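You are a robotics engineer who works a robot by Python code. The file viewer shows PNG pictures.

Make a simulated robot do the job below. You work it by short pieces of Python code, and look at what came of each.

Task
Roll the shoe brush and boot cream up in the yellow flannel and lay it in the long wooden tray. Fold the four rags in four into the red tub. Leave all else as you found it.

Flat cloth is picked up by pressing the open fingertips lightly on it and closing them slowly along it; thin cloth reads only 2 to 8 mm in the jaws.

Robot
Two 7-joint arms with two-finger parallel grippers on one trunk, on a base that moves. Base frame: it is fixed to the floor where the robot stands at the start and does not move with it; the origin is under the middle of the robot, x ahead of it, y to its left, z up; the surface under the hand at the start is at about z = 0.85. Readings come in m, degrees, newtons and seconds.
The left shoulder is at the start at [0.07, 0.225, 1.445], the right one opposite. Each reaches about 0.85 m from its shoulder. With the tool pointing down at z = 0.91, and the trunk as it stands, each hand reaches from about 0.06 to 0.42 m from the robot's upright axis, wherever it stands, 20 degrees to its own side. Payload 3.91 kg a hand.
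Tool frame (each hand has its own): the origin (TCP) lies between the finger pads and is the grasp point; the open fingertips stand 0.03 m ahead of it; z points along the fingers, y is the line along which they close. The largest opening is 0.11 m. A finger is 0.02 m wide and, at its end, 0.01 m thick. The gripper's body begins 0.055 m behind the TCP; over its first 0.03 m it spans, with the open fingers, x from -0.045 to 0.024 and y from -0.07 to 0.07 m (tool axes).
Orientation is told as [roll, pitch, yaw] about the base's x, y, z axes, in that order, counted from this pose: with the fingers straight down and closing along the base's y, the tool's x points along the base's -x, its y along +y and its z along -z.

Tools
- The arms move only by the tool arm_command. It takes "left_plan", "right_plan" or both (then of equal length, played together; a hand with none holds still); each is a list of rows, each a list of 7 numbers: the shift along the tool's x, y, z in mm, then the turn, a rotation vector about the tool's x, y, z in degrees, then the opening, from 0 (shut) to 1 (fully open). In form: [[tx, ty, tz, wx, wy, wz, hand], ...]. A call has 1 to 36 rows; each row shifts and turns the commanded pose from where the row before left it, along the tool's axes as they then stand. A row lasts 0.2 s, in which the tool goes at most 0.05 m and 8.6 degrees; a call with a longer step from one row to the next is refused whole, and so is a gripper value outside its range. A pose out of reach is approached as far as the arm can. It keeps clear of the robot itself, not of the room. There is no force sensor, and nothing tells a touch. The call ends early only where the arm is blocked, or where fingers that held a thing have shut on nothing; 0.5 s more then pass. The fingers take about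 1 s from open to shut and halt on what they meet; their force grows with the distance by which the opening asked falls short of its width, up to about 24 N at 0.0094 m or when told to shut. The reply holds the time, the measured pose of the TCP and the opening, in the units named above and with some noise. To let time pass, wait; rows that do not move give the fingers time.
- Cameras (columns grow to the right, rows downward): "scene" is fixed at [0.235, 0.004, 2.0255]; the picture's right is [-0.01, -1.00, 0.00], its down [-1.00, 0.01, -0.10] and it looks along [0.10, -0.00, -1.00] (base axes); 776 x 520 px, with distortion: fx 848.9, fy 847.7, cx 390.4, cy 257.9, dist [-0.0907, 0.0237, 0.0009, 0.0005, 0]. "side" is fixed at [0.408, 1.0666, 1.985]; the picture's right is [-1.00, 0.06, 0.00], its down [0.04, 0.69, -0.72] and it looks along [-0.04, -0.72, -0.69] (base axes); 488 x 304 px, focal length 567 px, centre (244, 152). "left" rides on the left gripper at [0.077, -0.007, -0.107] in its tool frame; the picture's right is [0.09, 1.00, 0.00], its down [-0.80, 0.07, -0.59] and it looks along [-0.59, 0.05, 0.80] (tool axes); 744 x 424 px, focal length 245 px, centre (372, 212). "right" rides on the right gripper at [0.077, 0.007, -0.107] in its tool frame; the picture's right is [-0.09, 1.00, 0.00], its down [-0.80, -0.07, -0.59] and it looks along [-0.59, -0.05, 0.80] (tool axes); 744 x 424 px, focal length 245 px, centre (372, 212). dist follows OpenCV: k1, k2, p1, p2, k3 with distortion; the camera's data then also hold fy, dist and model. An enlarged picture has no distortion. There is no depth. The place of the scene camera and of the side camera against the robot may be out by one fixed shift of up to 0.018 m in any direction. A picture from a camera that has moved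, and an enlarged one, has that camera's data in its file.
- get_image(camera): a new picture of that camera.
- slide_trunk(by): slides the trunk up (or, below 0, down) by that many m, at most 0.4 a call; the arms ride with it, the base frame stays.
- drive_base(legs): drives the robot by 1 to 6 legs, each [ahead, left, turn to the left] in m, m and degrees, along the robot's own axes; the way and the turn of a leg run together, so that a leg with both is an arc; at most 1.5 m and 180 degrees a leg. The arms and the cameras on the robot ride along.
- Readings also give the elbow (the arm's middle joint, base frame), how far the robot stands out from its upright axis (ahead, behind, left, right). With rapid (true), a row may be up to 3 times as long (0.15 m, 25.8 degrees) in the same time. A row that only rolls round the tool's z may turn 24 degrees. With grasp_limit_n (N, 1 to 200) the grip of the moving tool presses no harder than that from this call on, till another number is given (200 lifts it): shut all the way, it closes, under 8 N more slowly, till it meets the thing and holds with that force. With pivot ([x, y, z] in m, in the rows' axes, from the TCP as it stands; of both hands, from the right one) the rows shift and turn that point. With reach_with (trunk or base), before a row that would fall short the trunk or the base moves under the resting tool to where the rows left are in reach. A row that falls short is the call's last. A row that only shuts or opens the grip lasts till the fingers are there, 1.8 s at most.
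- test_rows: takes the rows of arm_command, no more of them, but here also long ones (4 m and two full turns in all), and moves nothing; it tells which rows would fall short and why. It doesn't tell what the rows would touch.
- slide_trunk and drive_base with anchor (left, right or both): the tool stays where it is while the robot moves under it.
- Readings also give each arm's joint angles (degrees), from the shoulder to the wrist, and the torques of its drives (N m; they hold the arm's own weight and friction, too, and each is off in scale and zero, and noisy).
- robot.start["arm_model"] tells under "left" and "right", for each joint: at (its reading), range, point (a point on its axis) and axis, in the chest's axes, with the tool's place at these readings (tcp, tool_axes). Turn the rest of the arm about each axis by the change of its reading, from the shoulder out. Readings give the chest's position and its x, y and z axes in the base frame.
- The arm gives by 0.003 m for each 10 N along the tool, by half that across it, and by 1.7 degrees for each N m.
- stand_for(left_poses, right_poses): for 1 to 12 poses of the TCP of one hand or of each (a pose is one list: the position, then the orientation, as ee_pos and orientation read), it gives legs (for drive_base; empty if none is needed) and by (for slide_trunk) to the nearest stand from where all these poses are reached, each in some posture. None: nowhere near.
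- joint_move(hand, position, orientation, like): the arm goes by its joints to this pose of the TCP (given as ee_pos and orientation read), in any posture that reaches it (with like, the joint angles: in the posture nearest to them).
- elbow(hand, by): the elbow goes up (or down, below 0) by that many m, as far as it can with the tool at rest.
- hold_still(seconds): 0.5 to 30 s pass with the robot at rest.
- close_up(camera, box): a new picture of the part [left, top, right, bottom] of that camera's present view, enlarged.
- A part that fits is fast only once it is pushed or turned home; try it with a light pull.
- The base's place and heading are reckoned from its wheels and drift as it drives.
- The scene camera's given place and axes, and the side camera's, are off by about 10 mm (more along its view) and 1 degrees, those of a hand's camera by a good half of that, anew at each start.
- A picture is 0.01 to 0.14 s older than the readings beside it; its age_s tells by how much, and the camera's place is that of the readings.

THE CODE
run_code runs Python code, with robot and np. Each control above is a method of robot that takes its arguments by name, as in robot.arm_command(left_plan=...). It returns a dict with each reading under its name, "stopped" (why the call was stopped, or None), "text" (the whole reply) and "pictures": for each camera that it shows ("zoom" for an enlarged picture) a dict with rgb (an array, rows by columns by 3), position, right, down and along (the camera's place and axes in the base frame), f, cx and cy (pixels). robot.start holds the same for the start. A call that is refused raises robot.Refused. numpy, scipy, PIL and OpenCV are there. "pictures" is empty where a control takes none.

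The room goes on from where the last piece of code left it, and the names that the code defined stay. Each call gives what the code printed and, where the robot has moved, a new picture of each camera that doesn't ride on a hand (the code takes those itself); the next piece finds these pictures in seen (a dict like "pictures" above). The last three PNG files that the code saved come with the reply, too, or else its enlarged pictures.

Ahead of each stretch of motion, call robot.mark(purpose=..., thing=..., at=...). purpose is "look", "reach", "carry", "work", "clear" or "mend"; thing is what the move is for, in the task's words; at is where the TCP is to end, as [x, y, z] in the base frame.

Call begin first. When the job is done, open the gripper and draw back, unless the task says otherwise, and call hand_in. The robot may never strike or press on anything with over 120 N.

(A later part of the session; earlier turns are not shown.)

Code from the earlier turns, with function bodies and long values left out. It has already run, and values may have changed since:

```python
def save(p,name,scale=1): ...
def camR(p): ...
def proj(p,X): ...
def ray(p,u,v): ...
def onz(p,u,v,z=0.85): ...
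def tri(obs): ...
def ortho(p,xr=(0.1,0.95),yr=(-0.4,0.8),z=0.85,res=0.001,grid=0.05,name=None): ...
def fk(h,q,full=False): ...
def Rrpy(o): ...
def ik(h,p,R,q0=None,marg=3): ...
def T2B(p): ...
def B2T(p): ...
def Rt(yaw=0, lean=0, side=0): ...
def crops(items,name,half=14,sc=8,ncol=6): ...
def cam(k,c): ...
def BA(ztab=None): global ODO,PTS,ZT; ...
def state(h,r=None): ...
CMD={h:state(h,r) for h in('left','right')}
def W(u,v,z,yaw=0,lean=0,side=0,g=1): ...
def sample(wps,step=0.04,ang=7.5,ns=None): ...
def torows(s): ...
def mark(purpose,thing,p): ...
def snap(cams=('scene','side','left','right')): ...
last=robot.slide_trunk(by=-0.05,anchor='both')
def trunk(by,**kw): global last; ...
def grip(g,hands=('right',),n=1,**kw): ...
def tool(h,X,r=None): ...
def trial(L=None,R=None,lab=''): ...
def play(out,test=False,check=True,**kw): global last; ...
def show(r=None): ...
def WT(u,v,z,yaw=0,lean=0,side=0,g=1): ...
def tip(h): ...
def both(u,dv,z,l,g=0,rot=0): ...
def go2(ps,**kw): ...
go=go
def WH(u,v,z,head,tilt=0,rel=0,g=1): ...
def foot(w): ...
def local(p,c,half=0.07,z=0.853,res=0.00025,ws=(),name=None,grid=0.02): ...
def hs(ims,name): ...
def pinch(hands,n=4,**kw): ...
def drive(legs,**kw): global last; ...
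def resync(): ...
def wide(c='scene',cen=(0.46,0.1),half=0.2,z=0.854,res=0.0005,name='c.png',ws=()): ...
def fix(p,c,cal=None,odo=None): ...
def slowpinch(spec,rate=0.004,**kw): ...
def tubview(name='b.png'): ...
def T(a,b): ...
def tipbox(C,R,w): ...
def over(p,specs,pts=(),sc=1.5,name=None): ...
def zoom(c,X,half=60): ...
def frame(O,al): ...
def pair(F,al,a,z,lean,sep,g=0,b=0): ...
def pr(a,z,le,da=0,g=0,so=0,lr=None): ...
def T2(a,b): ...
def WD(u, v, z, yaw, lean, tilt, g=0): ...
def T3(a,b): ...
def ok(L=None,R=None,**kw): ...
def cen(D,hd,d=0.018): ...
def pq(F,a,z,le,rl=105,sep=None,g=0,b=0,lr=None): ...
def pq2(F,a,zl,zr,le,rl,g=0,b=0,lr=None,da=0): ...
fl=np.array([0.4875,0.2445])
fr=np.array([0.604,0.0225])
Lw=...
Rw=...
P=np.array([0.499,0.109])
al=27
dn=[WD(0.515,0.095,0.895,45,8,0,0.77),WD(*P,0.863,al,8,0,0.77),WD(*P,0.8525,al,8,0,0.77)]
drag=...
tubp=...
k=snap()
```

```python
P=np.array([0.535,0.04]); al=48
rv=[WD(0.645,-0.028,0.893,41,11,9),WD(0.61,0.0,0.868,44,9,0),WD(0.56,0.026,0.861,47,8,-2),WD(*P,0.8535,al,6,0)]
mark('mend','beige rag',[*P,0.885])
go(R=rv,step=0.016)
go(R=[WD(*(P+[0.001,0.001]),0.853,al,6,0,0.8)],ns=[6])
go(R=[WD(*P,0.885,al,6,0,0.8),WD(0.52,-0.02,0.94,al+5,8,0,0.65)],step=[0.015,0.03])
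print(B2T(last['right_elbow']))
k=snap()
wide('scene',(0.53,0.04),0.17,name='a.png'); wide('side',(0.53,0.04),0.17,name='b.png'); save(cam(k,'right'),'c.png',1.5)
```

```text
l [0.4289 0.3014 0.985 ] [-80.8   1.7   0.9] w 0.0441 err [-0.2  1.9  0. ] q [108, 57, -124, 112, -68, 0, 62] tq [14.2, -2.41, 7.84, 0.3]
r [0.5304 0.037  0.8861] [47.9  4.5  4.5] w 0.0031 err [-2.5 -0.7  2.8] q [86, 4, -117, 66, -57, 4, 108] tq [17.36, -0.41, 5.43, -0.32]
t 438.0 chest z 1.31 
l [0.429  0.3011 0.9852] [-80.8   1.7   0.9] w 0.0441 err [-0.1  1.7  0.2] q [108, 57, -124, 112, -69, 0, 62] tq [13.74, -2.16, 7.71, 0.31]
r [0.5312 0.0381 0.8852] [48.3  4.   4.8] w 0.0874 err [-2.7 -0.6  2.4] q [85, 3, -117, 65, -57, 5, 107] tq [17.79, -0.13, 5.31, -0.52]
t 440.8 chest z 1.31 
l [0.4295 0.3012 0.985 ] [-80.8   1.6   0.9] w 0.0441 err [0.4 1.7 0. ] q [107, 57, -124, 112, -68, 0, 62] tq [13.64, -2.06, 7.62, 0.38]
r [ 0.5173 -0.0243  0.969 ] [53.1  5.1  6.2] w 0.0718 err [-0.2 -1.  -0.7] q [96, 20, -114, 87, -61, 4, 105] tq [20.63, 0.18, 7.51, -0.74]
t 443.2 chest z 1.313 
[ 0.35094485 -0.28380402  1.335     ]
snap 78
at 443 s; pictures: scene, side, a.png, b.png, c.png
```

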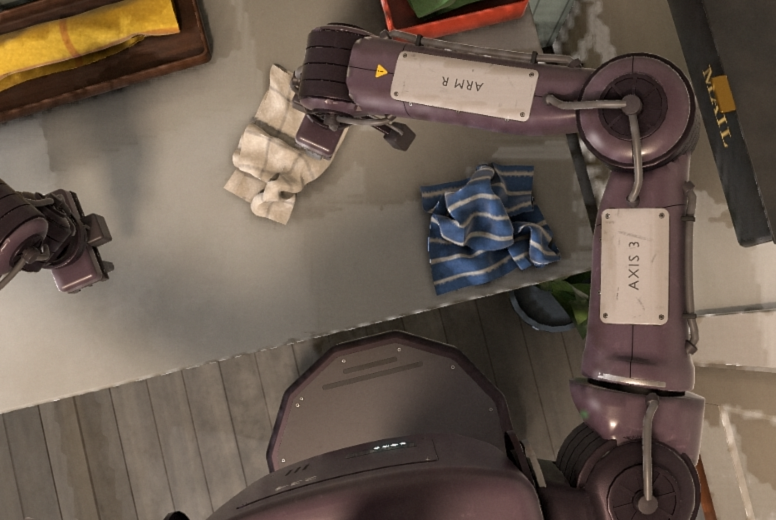

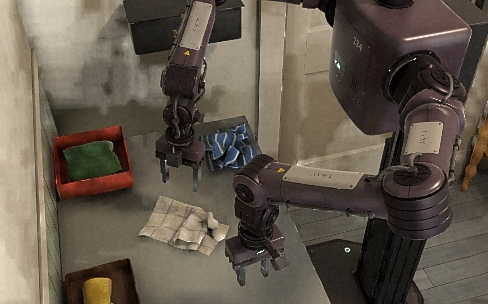

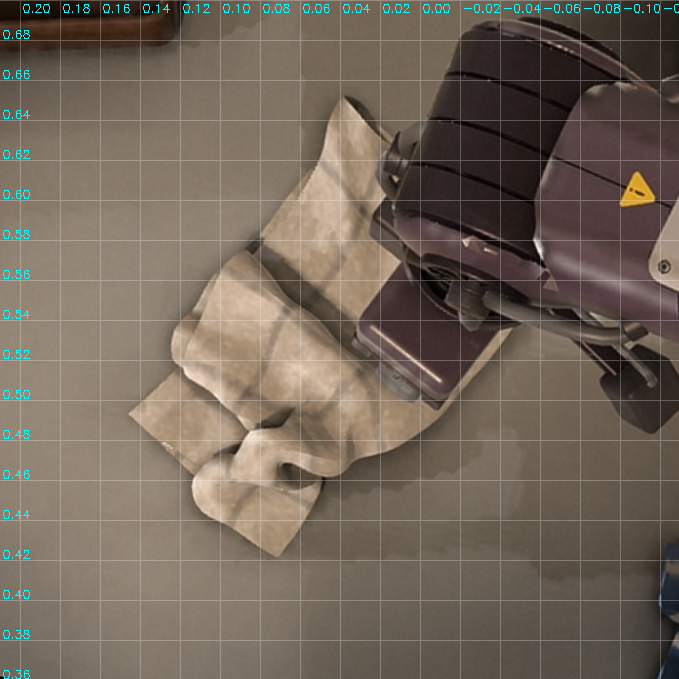

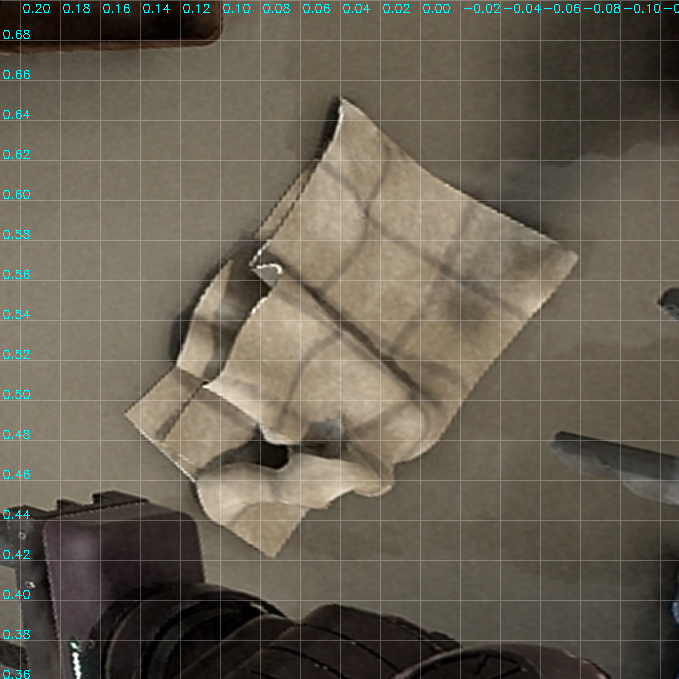

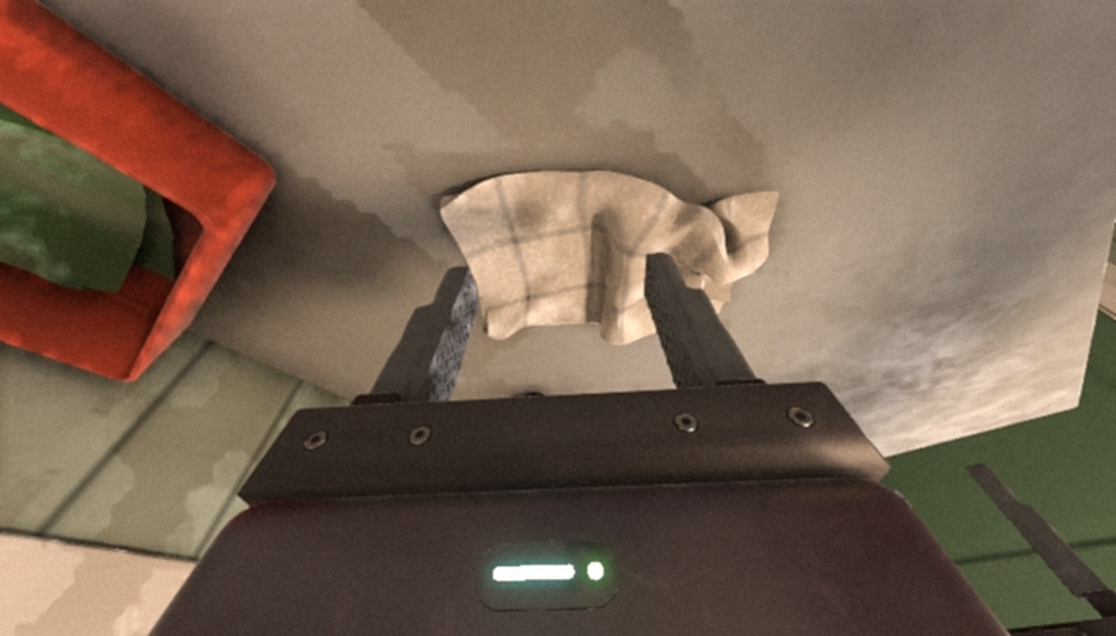

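```python
zs=zoom('scene',[0.47,0.09,0.86],50); zd=zoom('side',[0.49,0.08,0.86],24)
save(zs,'a.png',1.6); save(zd,'b.png',2.4)
save(zoom('side',[0.61,0.0,0.86],24),'c.png',2.2)
```

```text
at 443 s; pictures: a.png, b.png, c.png
```

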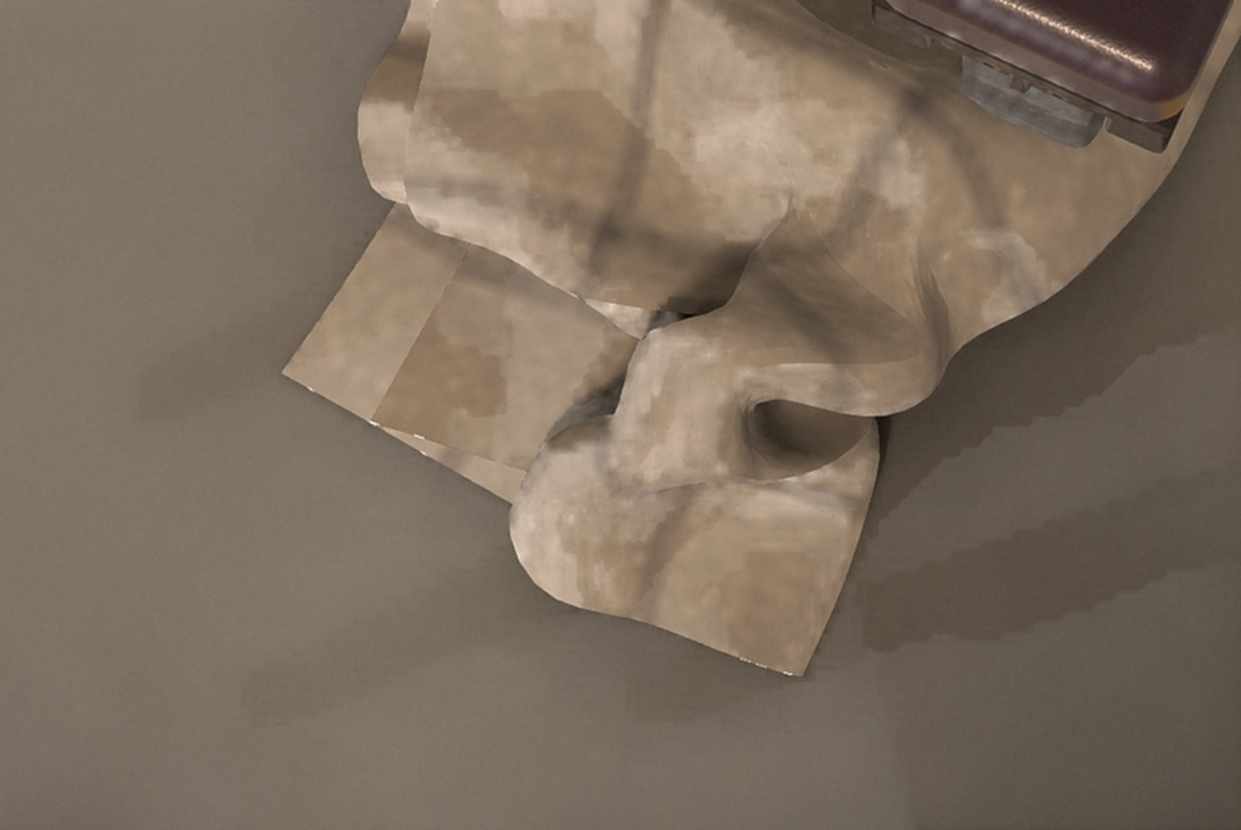

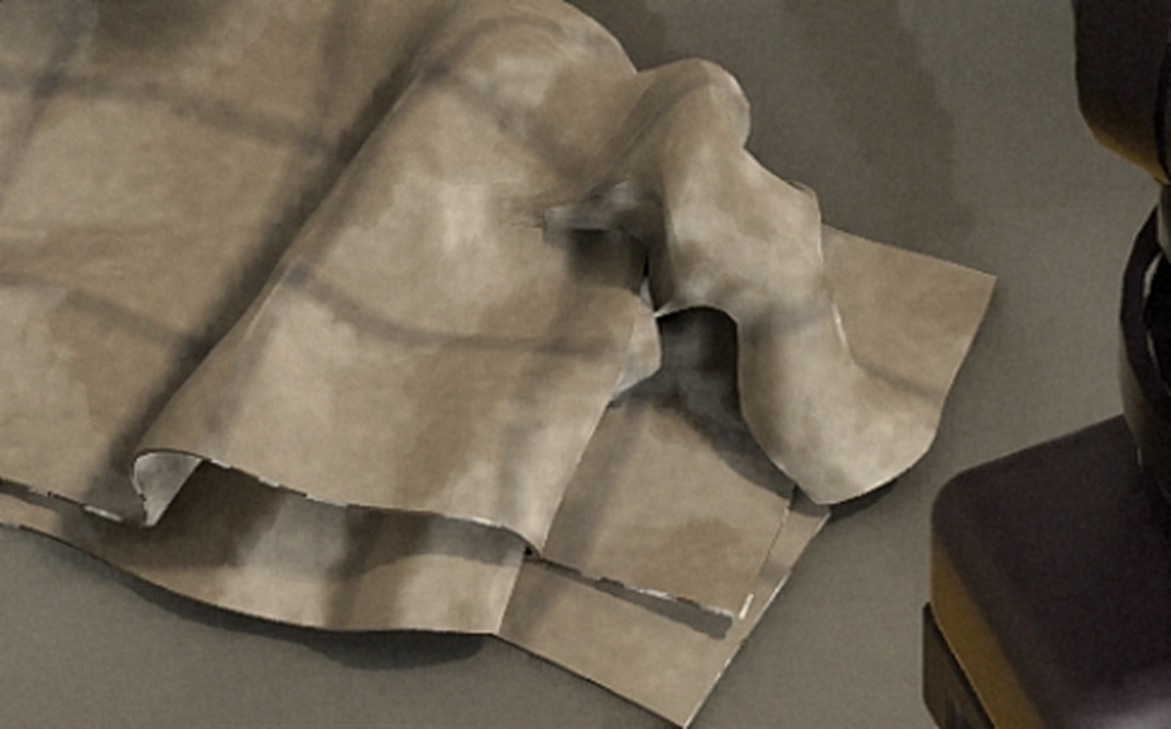

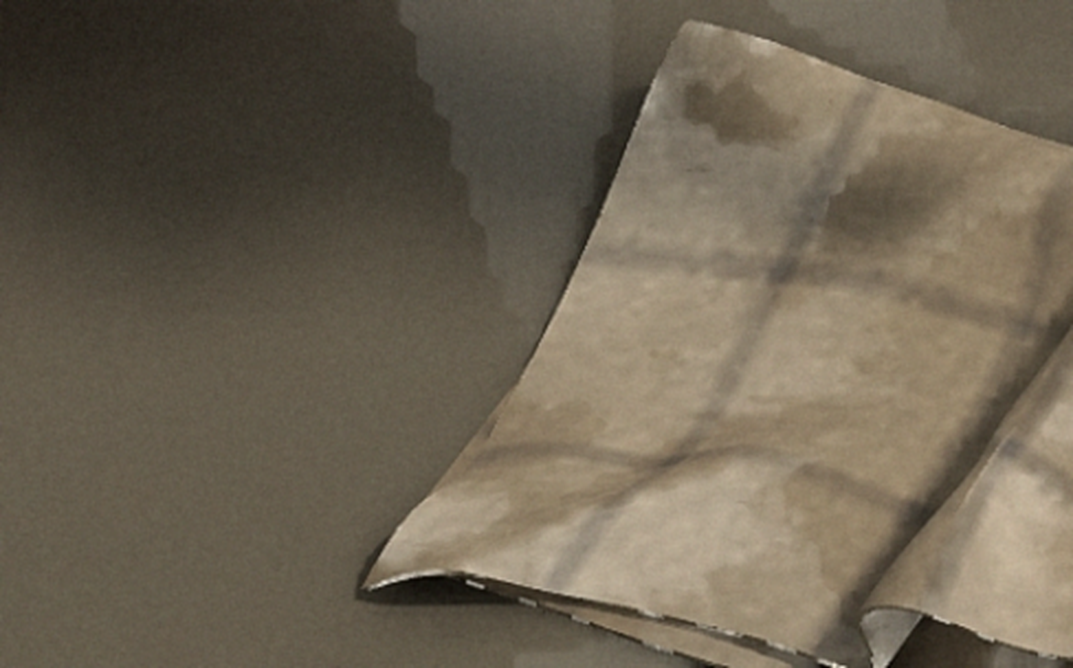

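```python
def T4(a,b): return tri([(zs,a[0]/1.6,a[1]/1.6),(zd,b[0]/2.4,b[1]/2.4)])
for n,a,b in [('Kb',(283,373),(687,727)),('Kt',(372,421),(742,618)),('Kf',(804,676),(996,277)),('line',(645,622),(938,415)),('pleat',(512,520),(825,503)),('bot-in',(394,203),(497,633)),('top-in',(465,252),(545,557)),('fold-in',(865,510),(822,226)),('hump',(750,410),(750,140))]:
    X,e=T4(a,b); print(n,np.round(X,4),e)
```

```text
Kb [0.4925 0.1463 0.8508] [0.001, 0.001]
Kt [0.4796 0.1324 0.8568] [0.0009, 0.0009]
Kf [0.4209 0.0715 0.8504] [0.0007, 0.0007]
line [0.437  0.0958 0.8488] [0.0003, 0.0003]
pleat [0.4594 0.1128 0.8544] [0.0007, 0.0007]
bot-in [0.5171 0.1211 0.852 ] [0.0003, 0.0003]
top-in [0.5059 0.1106 0.8544] [0.0004, 0.0004]
fold-in [0.4462 0.0547 0.8526] [0.0003, 0.0003]
hump [0.4597 0.066  0.8926] [0.0002, 0.0002]
at 443 s; pictures: none, as the robot has not moved
```

```python
cR=cen((0.421,0.0715),8,0.013)
mark('mend','beige rag',[*cR,0.90])
Rp=[WT(0.46,0.04,0.925,27,2,2,0.5),WT(*cR,0.876,8,0,0,0.46)]
Lp=[WT(0.45,0.295,0.945,-85,1,-5,0.45),WT(0.48,0.285,0.93,-89,0,-8,0.55)]
go(L=Lp,R=Rp,step=0.03,ang=8.4)
k=snap()
local(cam(k,'right'),cR,half=0.06,ws=[WT(*cR,0.8502,8,0,g=0.46)],name='a.png'); save(zoom('right',[*cR,0.855],60),'b.png',1.4)
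```

```text
l [0.4805 0.2911 0.9593] [-88.9   0.2  -8. ] w 0.0601 err [ 0.5  1.9 -0.4] q [102, 52, -123, 98, -60, 9, 46] tq [15.29, -1.35, 8.17, -0.01]
r [0.4329 0.0722 0.9041] [ 7.8  0.  -0.2] w 0.0519 err [-0.9 -1.1 -1.9] q [82, 2, -108, 79, -71, -4, 160] tq [19.27, -0.38, 7.56, 0.03]
t 445.1 chest z 1.312 
snap 79
at 445 s; pictures: scene, side, a.png, b.png
```

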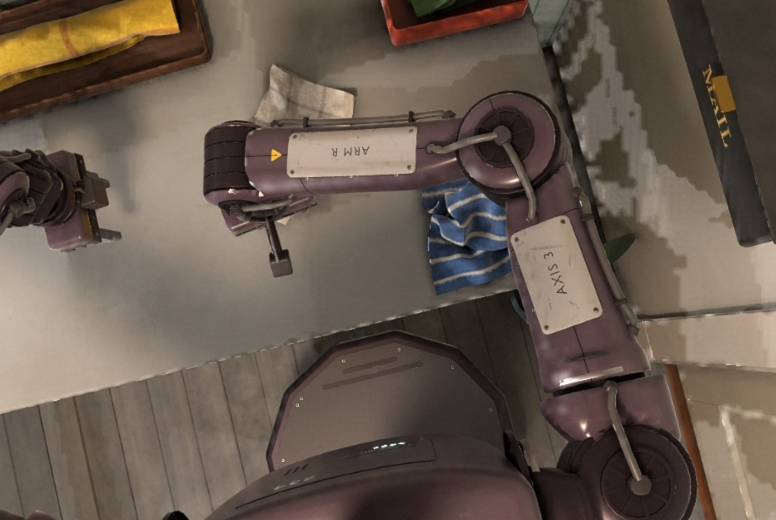

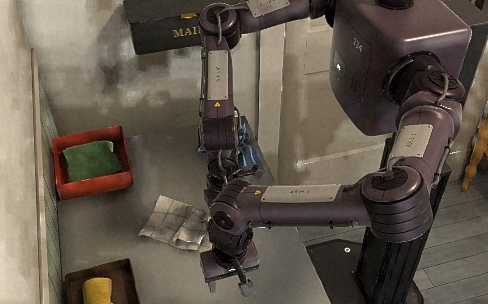

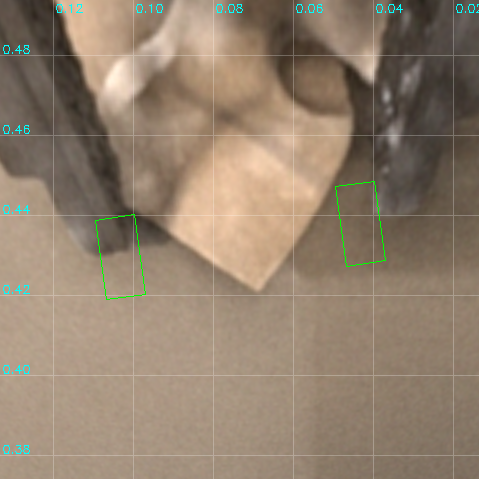

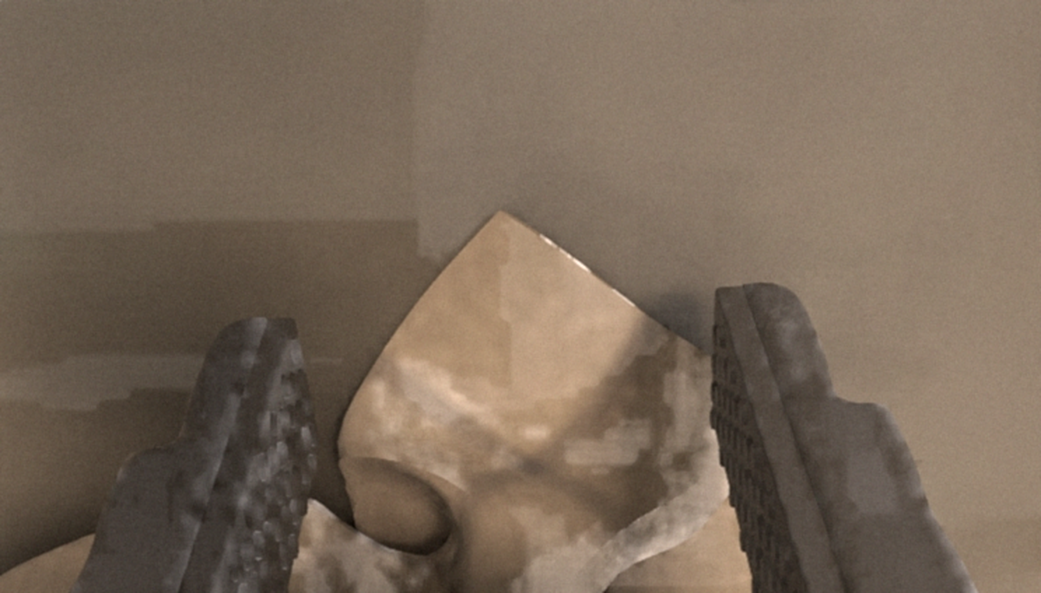

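```python
cR=np.array([0.4365,0.0725])
go(R=[WT(*cR,0.8502,11,0,0,0.48)],step=0.009)
pinch(['right'],n=2)
if last['right_opening' if 'right_opening' in last else [k_ for k_ in last if 'right' in k_ and ('open' in k_ or 'width' in k_)][0]] >0.0008:
    go(R=[WH(0.434,0.066,0.862,35,10,-16,0),WH(0.424,0.048,0.868,46,30,-12,0)],step=0.01,ang=7)
k=snap()
print(B2T(last['right_elbow']))
wide('side',(0.5,0.06),0.15,name='a.png'); save(zoom('side',[0.47,0.1,0.86],24),'b.png',2.2)
```

```text
l [0.4799 0.2909 0.9597] [-88.9   0.1  -8. ] w 0.0601 err [-0.1  1.7 -0. ] q [102, 52, -123, 97, -60, 10, 46] tq [15.08, -1.9, 8.17, -0.34]
r [0.4357 0.0717 0.8802] [11.2  0.2 -0.1] w 0.0515 err [-0.8 -0.8  0. ] q [80, 1, -110, 76, -68, -5, 154] tq [17.91, -0.86, 7.07, 0.08]
t 446.2 chest z 1.312 
l [0.4801 0.2915 0.9593] [-88.9   0.1  -8.1] w 0.0601 err [ 0.1  2.3 -0.4] q [102, 52, -123, 97, -60, 10, 46] tq [15.74, -2.14, 8.26, 0.28]
r [0.4356 0.0721 0.8802] [11.2  0.4 -0.1] w 0.0035 err [-0.9 -0.4  0. ] q [80, 1, -110, 76, -68, -5, 154] tq [17.97, 0.62, 5.92, 0.52]
t 452.3 chest z 1.3119 
l [0.4802 0.2909 0.9594] [-88.9   0.1  -8. ] w 0.0601 err [ 0.2  1.8 -0.3] q [102, 52, -123, 97, -60, 10, 46] tq [15.67, -1.45, 8.01, 0.02]
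r [0.4127 0.0362 0.8924] [38.2 20.4 22.5] w 0.0031 err [-0.9 -1.  -1.6] q [85, 25, -123, 110, -29, -31, 125] tq [16.37, -0.31, 7.01, 2.0]
t 454.7 chest z 1.3103 
snap 80
[ 0.33932514 -0.3119286   1.275     ]
at 455 s; pictures: scene, side, a.png, b.png
```

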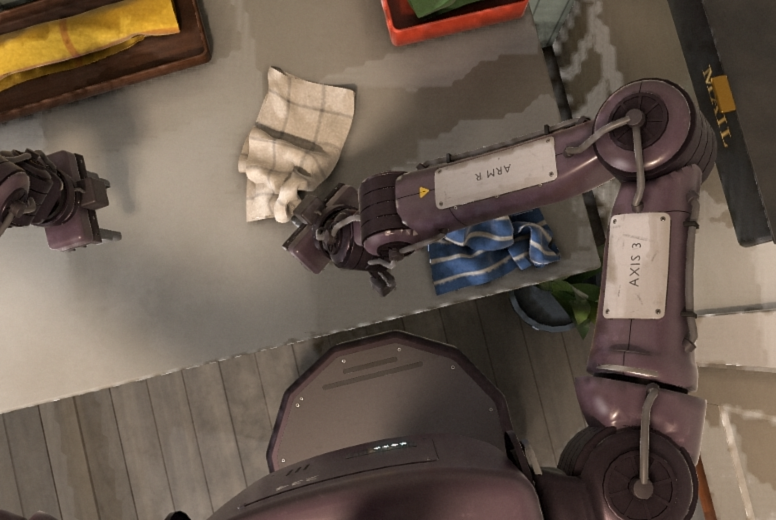

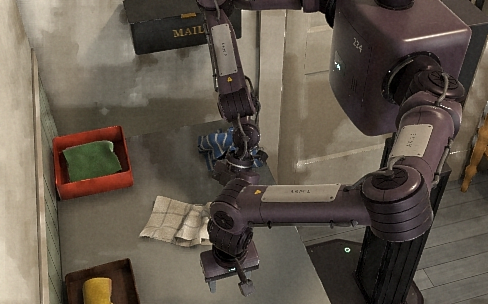

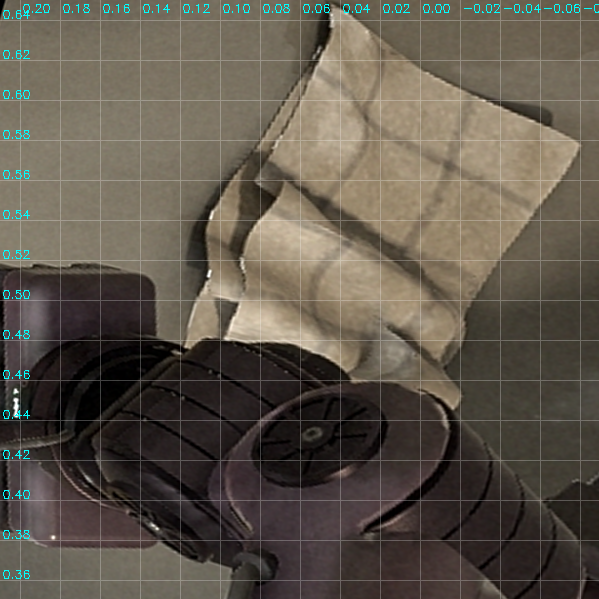

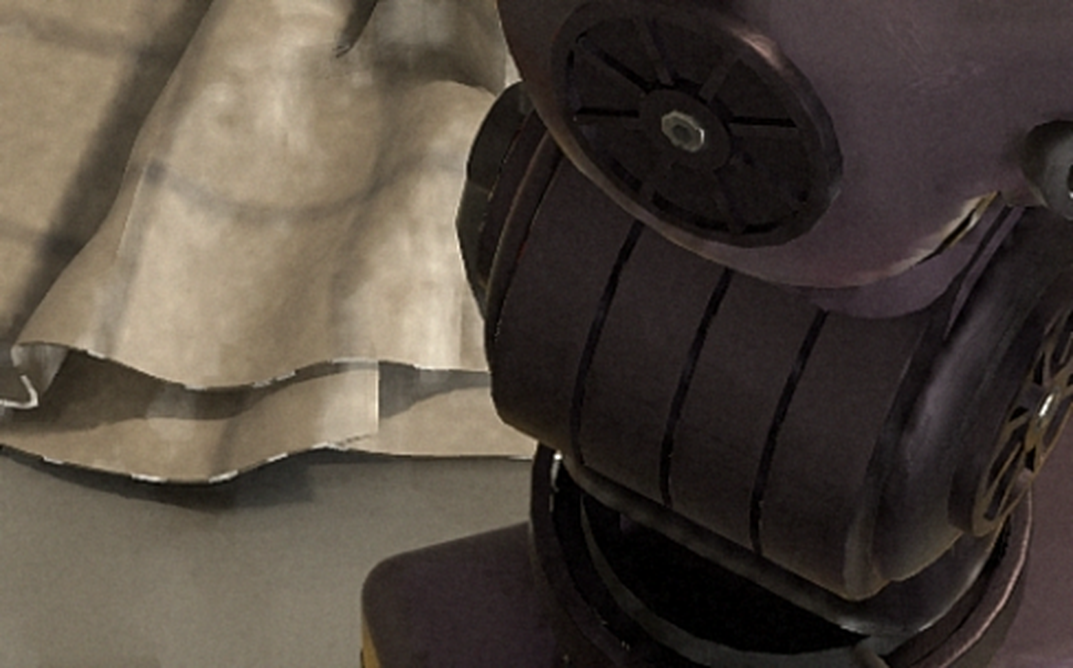

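```python
zs=zoom('scene',[0.46,0.08,0.86],45); save(zs,'a.png',1.6)
local(zs,(0.46,0.08),half=0.08,name='b.png'); save(cam(k,'left'),'c.png',1.5)
```

```text
at 455 s; pictures: a.png, b.png, c.png
```

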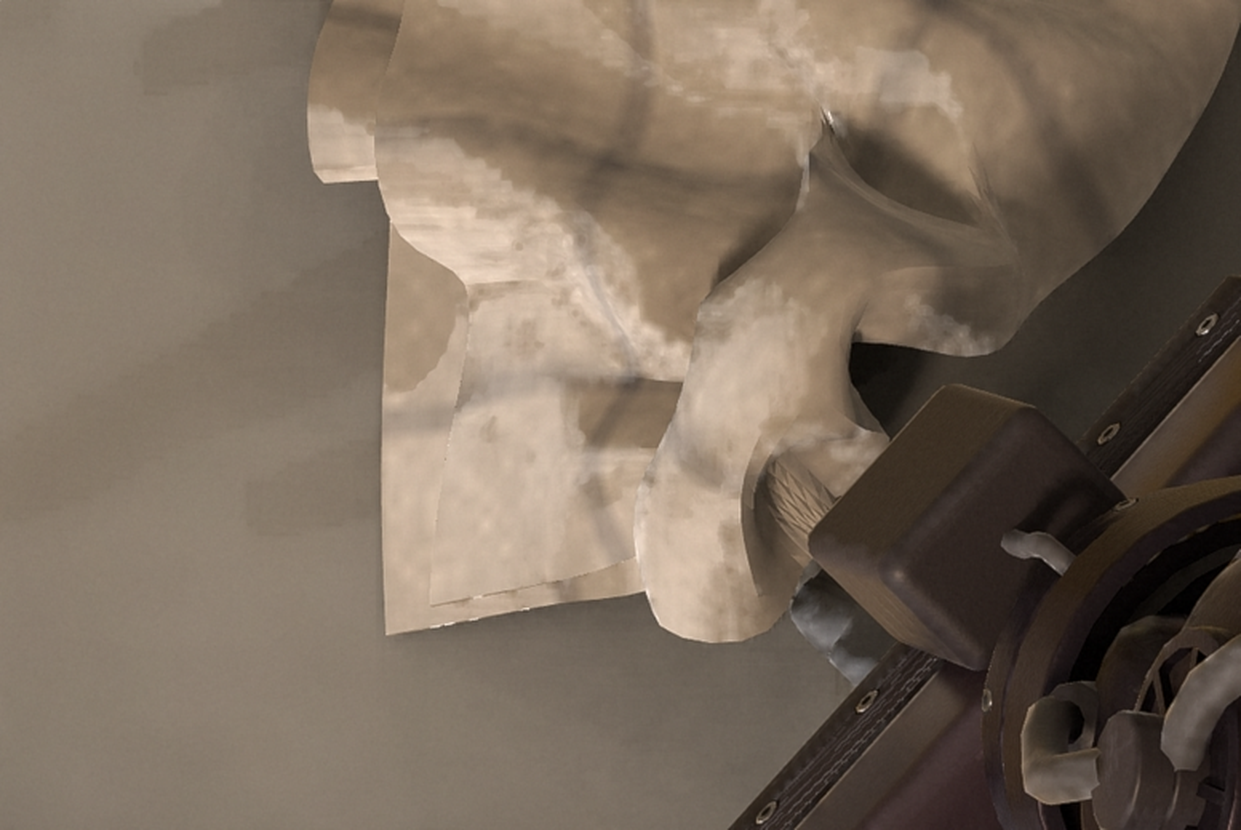

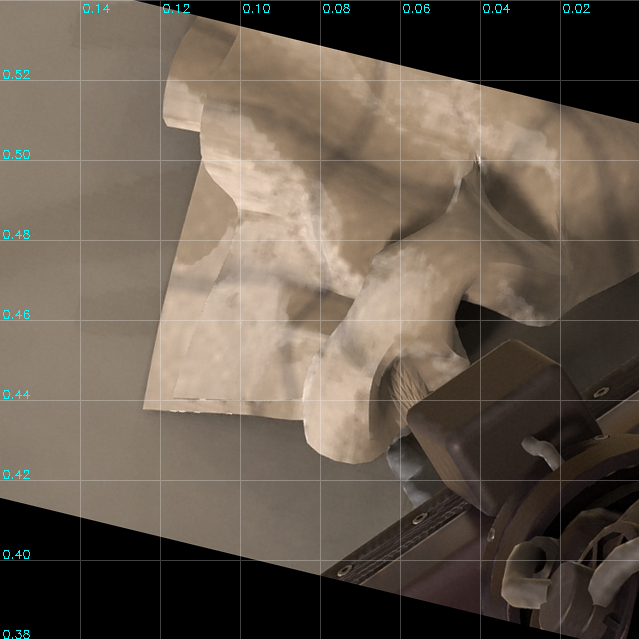

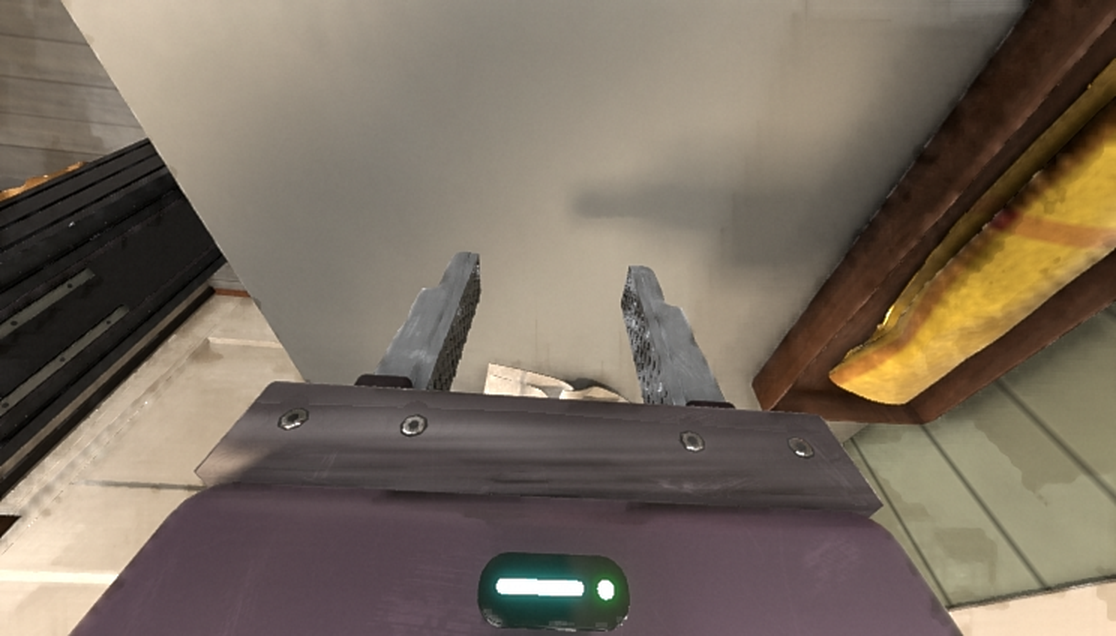

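```python
cL=np.array([0.449,0.1096])
for hr,tr,rr in [(46,30,-12),(60,38,-15),(70,40,-15),(70,45,-25),(80,45,-20)]:
    res=[]
    for hl,tl in [(-55,0),(-55,10),(-55,16),(-65,0),(-65,10),(-65,16)]:
        wr=WH(0.424,0.046,0.870,hr,tr,rr,0)
        res.append((hl,tl,ok(L=[WH(0.45,0.2,0.92,-70,tl,0,0.52),WH(*cL,0.88,hl,tl,0,0.52),WH(*cL,0.851,hl,tl,0,0.52)],R=[wr,wr,wr])))
    print(hr,tr,rr,[r[:2] for r in res if r[2]])
```

```text
46 30 -12 [(-55, 0), (-55, 10), (-55, 16), (-65, 0), (-65, 10), (-65, 16)]
60 38 -15 [(-55, 0), (-55, 10), (-55, 16), (-65, 0), (-65, 10), (-65, 16)]
70 40 -15 [(-55, 0), (-55, 10), (-55, 16), (-65, 0), (-65, 10), (-65, 16)]
70 45 -25 [(-55, 0), (-55, 10), (-55, 16), (-65, 0), (-65, 10), (-65, 16)]
80 45 -20 [(-55, 0), (-55, 10), (-55, 16), (-65, 0), (-65, 10), (-65, 16)]
at 455 s; pictures: scene, side
```

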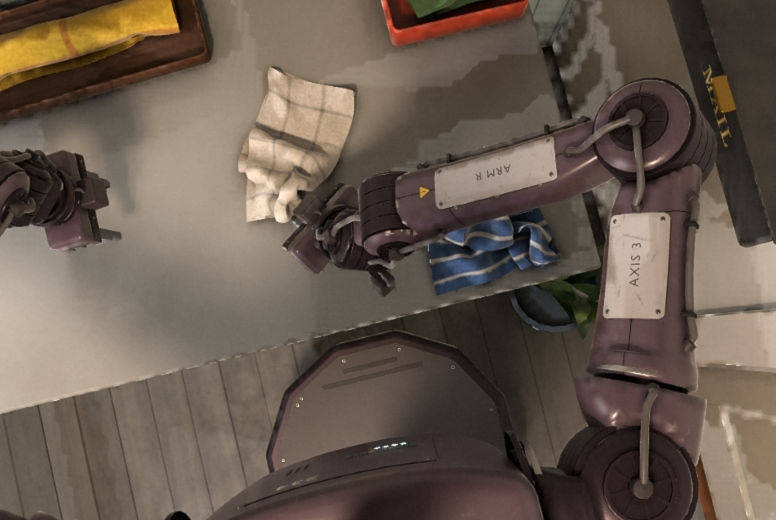

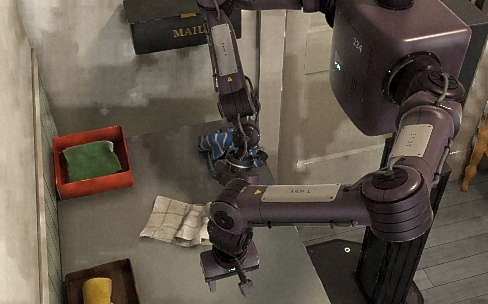

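```python
from scipy.spatial import cKDTree
def boxpts(x,y,z,h=0.006):
    g=[np.linspace(a,b,max(2,int((b-a)/h)+1)) for a,b in (x,y,z)]
    P_=np.array(np.meshgrid(*g,indexing='ij')).reshape(3,-1).T
    m=np.zeros(len(P_),bool)
    for i,(a,b) in enumerate((x,y,z)): m|=np.isclose(P_[:,i],a)|np.isclose(P_[:,i],b)
    return P_[m]
def handpts(w):
    o=w[6]*0.055
    Ps=[boxpts((-.011,.011),(o,o+.012),(0.005,.03)),boxpts((-.011,.011),(-o-.012,-o),(0.005,.03)),boxpts((-.012,.012),(o,o+.02),(-.055,.005)),boxpts((-.012,.012),(-o-.02,-o),(-.055,.005)),
        boxpts((-.027,.027),(-.072,.072),(-.115,-.055)),boxpts((-.052,-.02),(-.021,.021),(-.115,-.055)),boxpts((0.02,.097),(-.024,.024),(-.135,-.09))]
    a=np.linspace(0,2*np.pi,40)
    Ps+=[np.array([[r*np.cos(t),r*np.sin(t),z] for t in a for z in np.arange(z0,z1,0.008)]) for r,z0,z1 in [(0.048,-0.16,-0.11),(0.062,-0.27,-0.15)]]
    return np.vstack(Ps)@Rt(*w[3:6]).T+w[:3]
def gap(wl,wr): return round(float(cKDTree(handpts(wl)).query(handpts(wr))[0].min()),4)
for hr,tr,rr in [(46,30,-12),(55,33,-12),(60,38,-15),(70,40,-15),(70,40,-25)]:
    wr=WH(0.424,0.046,0.870,hr,tr,rr,0)
    print(hr,tr,rr,[(hl,tl,min(gap(WH(*cL,z,hl,tl,0,0.52),wr) for z in (0.851,0.88))) for hl,tl in [(-55,0),(-55,10),(-55,16),(-65,0),(-65,10)]])
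```

```text
46 30 -12 [(-55, 0, 0.0005), (-55, 10, 0.0039), (-55, 16, 0.0042), (-65, 0, 0.0014), (-65, 10, 0.0036)]
55 33 -12 [(-55, 0, 0.0018), (-55, 10, 0.0133), (-55, 16, 0.0152), (-65, 0, 0.0088), (-65, 10, 0.0152)]
60 38 -15 [(-55, 0, 0.0083), (-55, 10, 0.0179), (-55, 16, 0.0185), (-65, 0, 0.0169), (-65, 10, 0.0237)]
70 40 -15 [(-55, 0, 0.0121), (-55, 10, 0.0178), (-55, 16, 0.0194), (-65, 0, 0.0216), (-65, 10, 0.0241)]
70 40 -25 [(-55, 0, 0.0145), (-55, 10, 0.0186), (-55, 16, 0.019), (-65, 0, 0.0183), (-65, 10, 0.0244)]
at 455 s; pictures: none, as the robot has not moved
```

```python
wr=WH(0.424,0.045,0.870,65,39,-18,0)
wl=WH(0.444,0.120,0.878,-60,8,0,0.52)
print(gap(wl,wr))
mark('mend','beige rag',wl[:3])
go(L=[WH(0.455,0.2,0.915,-72,8,0,0.52),wl],R=[wr,wr],step=0.025)
k=snap(); print(B2T(last['right_elbow']))
local(cam(k,'left'),cL,half=0.06,ws=[WH(*cL,0.8515,-60,8,0,0.52)],name='a.png'); save(zoom('left',[*cL,0.855],60),'b.png',1.4)
```

```text
0.0288
l [0.4429 0.1245 0.9082] [-60.3   4.   -7. ] w 0.0569 err [1.  0.9 0.5] q [89, 32, -115, 102, -56, -8, 97] tq [16.58, 0.15, 7.95, 1.22]
r [0.4166 0.0268 0.8914] [52.2 15.4 36.4] w 0.0031 err [ 0.6 -1.1 -1.9] q [82, 36, -125, 109, -12, -17, 99] tq [16.74, 0.01, 7.16, 2.33]
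t 457.3 chest z 1.3103 
snap 81
[ 0.31198068 -0.36006674  1.262     ]
at 457 s; pictures: scene, side, a.png, b.png
```

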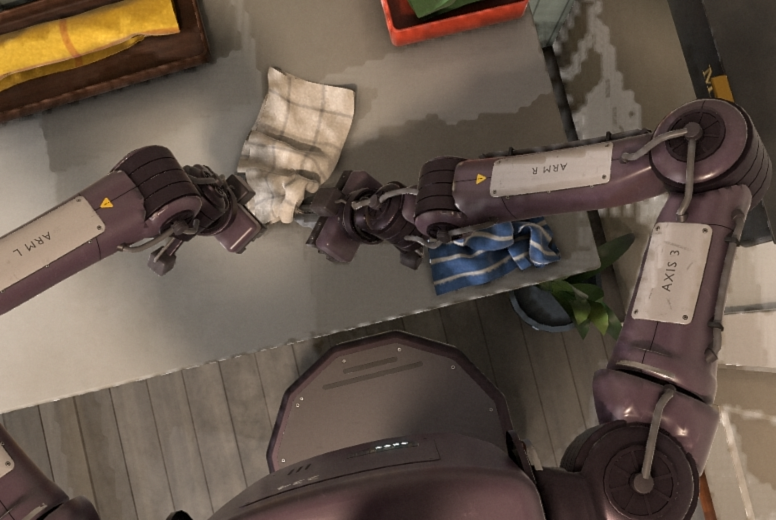

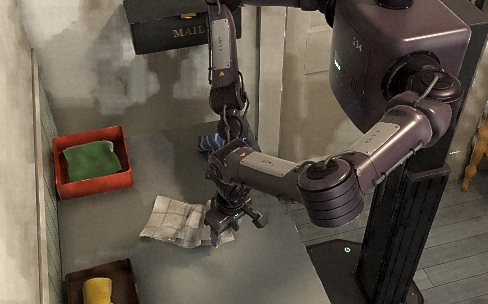

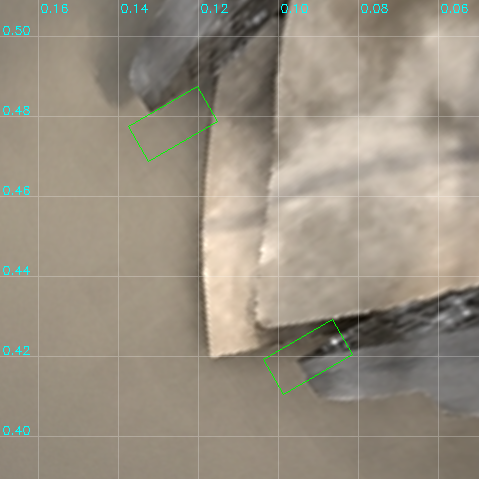

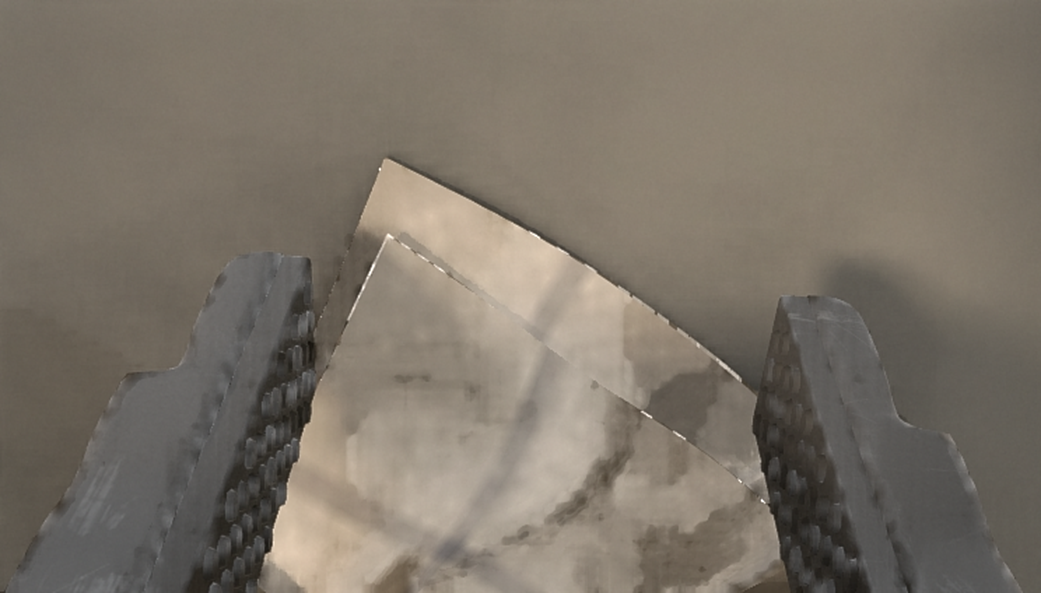

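```python
for hl,tl,d in [(-42,5,0.019),(-48,5,0.019),(-48,10,0.02),(-54,8,0.019),(-60,8,0.019)]:
    c=cen((0.420,0.117),-40,d)
    print(hl,tl,np.round(c,4),[gap(WH(*c,z,hl,tl,0,0.5),CMD['right']) for z in (0.851,0.865)])
c=cen((0.420,0.117),-40,0.019)
local(cam(k,'left'),c,half=0.06,ws=[WH(*c,0.8515,-50,7,0,0.52),CMD['right']],name='a.png');
local(zoom('scene',[*c,0.855],30),c,half=0.06,ws=[WH(*c,0.8515,-50,7,0,0.52),CMD['right']],name='b.png');
```

```text
-42 5 [0.4346 0.1048] [0.0112, 0.011]
-48 5 [0.4346 0.1048] [0.0098, 0.0098]
-48 10 [0.4353 0.1041] [0.0115, 0.0109]
-54 8 [0.4346 0.1048] [0.011, 0.0108]
-60 8 [0.4346 0.1048] [0.0124, 0.0116]
at 457 s; pictures: a.png, b.png
```

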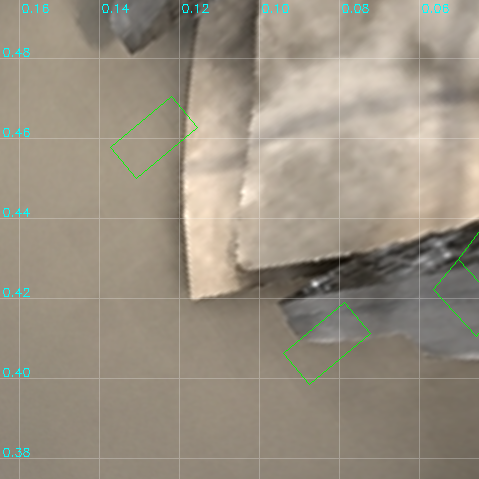

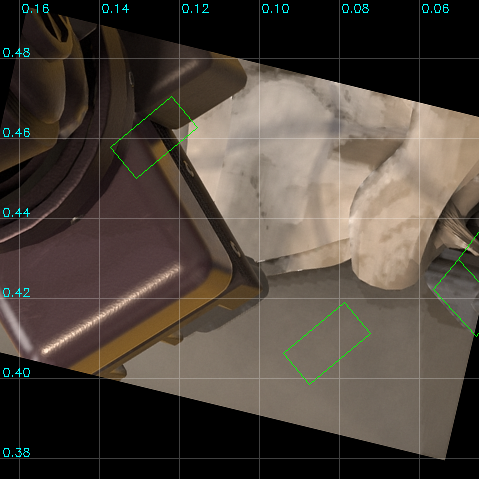

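```python
cL=np.array([0.4358,0.1058])
print(gap(WH(*cL,0.851,-44,5,0,0.5),CMD['right']))
go(L=[WH(0.4355,0.108,0.862,-45,5,0,0.5),WH(*cL,0.8510,-44,5,0,0.5)],step=[0.012,0.007])
pinch(['left'],n=2)
save(zoom('left',[*cL,0.855],60),'a.png',1.4); save(zoom('scene',[0.44,0.07,0.86],35),'b.png',1.4)
```

```text
0.0122
l [0.4346 0.1089 0.881 ] [-44.    3.4  -3.4] w 0.0542 err [0.7 1.3 0.1] q [83, 27, -113, 97, -60, -11, 115] tq [16.69, 0.02, 7.82, 2.1]
r [0.4163 0.0274 0.892 ] [52.2 15.3 36.4] w 0.0031 err [ 0.3 -0.4 -1.3] q [82, 36, -125, 109, -12, -17, 99] tq [16.0, 0.83, 7.11, 2.51]
t 458.6 chest z 1.3103 
l [0.4346 0.1089 0.881 ] [-44.    3.5  -3.5] w 0.0027 err [0.7 1.3 0.1] q [84, 26, -115, 97, -59, -11, 115] tq [16.11, -0.16, 7.53, 1.51]
r [0.4163 0.0278 0.892 ] [52.2 15.3 36.5] w 0.0031 err [ 0.3 -0.1 -1.3] q [82, 36, -125, 109, -12, -17, 99] tq [15.59, 0.35, 6.97, 2.2]
t 460.8 chest z 1.3099
at 461 s; pictures: scene, side, a.png, b.png
```

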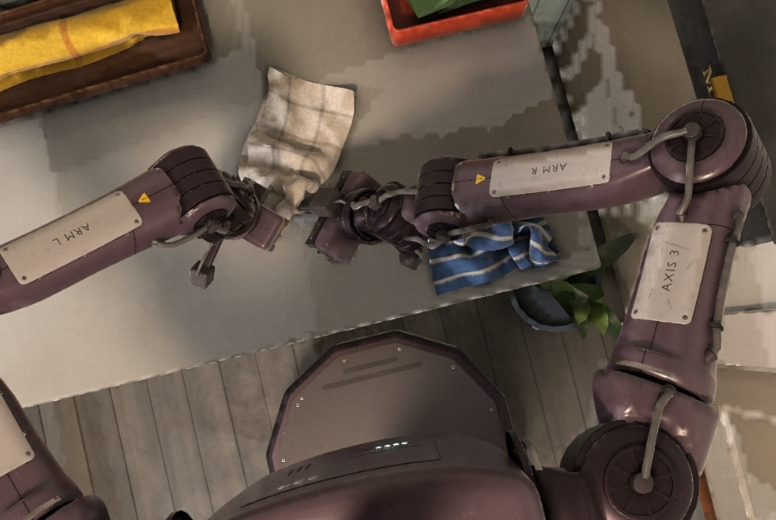

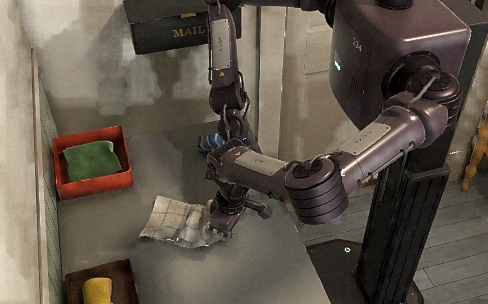

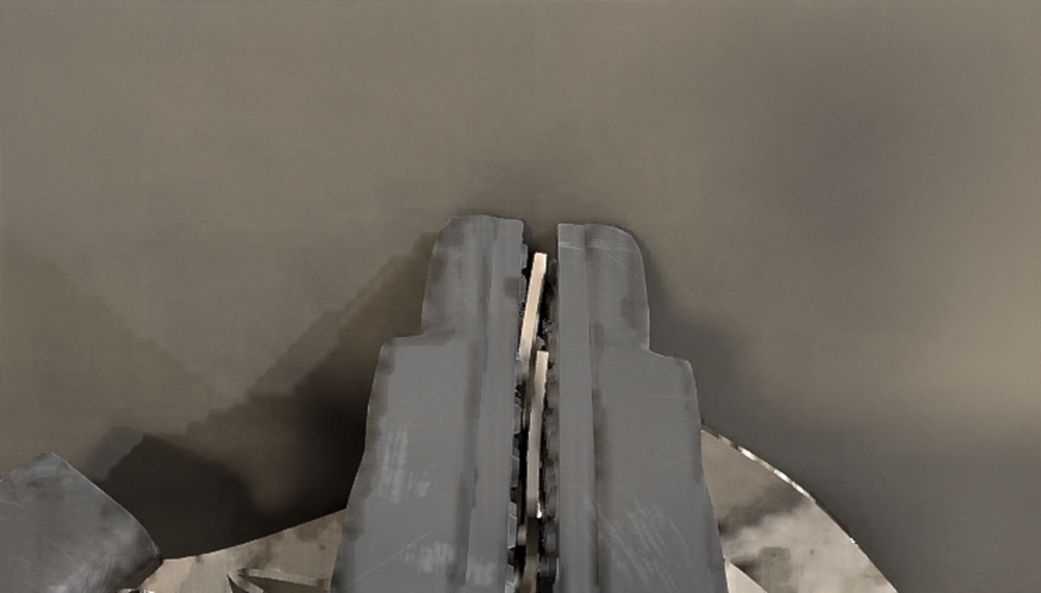

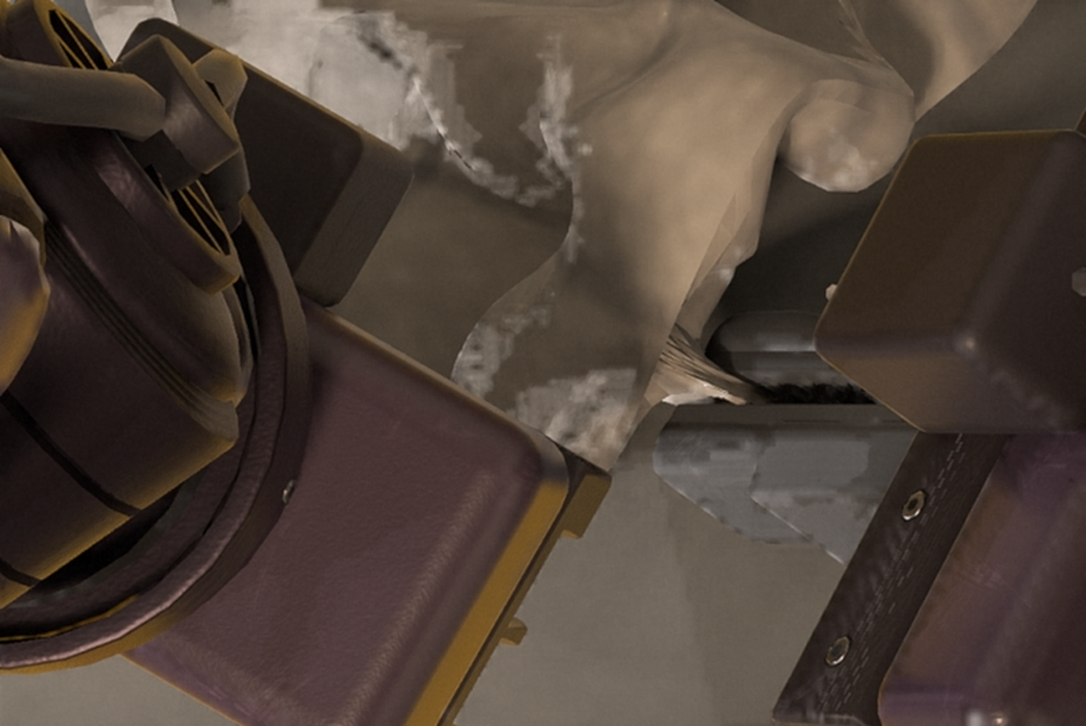

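```python
from scipy.spatial.transform import Rotation as Rot
from scipy.optimize import least_squares
def WG(p,z,be,lean,tilt,rel,g=0):
    # frame heading be; fingers lean along be, tilt toward be+90; hand yaw be+rel
    M=Rot.from_euler('z',be,degrees=True).as_matrix()@Rt(rel,lean,tilt)
    s=least_squares(lambda x:(Rt(*x)-M).ravel(),[be+rel,lean*np.cos(np.radians(be))-tilt*np.sin(np.radians(be)),lean*np.sin(np.radians(be))+tilt*np.cos(np.radians(be))])
    return WT(p[0],p[1],z,*s.x,g=g)
be=-45; G=frame((0.47,0.112),be); s2=0.115
def pp(G,a,z,le,rl=80,tl=10,g=0,s=None,b=0):
    s=s or s2
    return WG(G(a,b+s/2),z,be,le,-tl,-rl,g),WG(G(a,b-s/2),z,be,le,tl,rl,g)
def gaps(seq):
    out=[]; prev=(CMD['left'],CMD['right'])
    for w in seq:
        out.append(min(gap(prev[0]+(w[0]-prev[0])*t,prev[1]+(w[1]-prev[1])*t) for t in (0.33,0.66,1))); prev=w
    return out
u1=(WH(0.452,0.125,0.89,-75,8,0,0),WH(0.424,0.048,0.895,60,32,-16,0))
u2=(WH(0.482,0.143,0.99,-118,10,10,0),WH(0.425,0.06,0.99,50,18,-12,0))
hang2=pp(G,0,1.128,0)
lay2=[pp(G,a,z,le) for a,z,le in [(-0.004,1.10,0),(0.04,1.065,3),(0.11,1.02,10),(0.175,0.972,17),(0.21,0.94,20)]]
fb=[pp(G,a,z,le,rl,tl) for a,z,le,rl,tl in [(0.13,0.935,14,78,11),(0.07,0.91,10,70,13),(0.02,0.86,10,62,15)]]
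seq=[u1,u2,hang2]+lay2+fb
print(gaps(seq))
go(L=[x[0] for x in seq],R=[x[1] for x in seq],test=True,step=0.05,ang=8.5)
```

```text
[0.0152, 0.0328, 0.0337, 0.0365, 0.0362, 0.0353, 0.034, 0.0333, 0.0346, 0.0389, 0.0424]
27 rows: every row is in reach
at 461 s; pictures: scene, side
```

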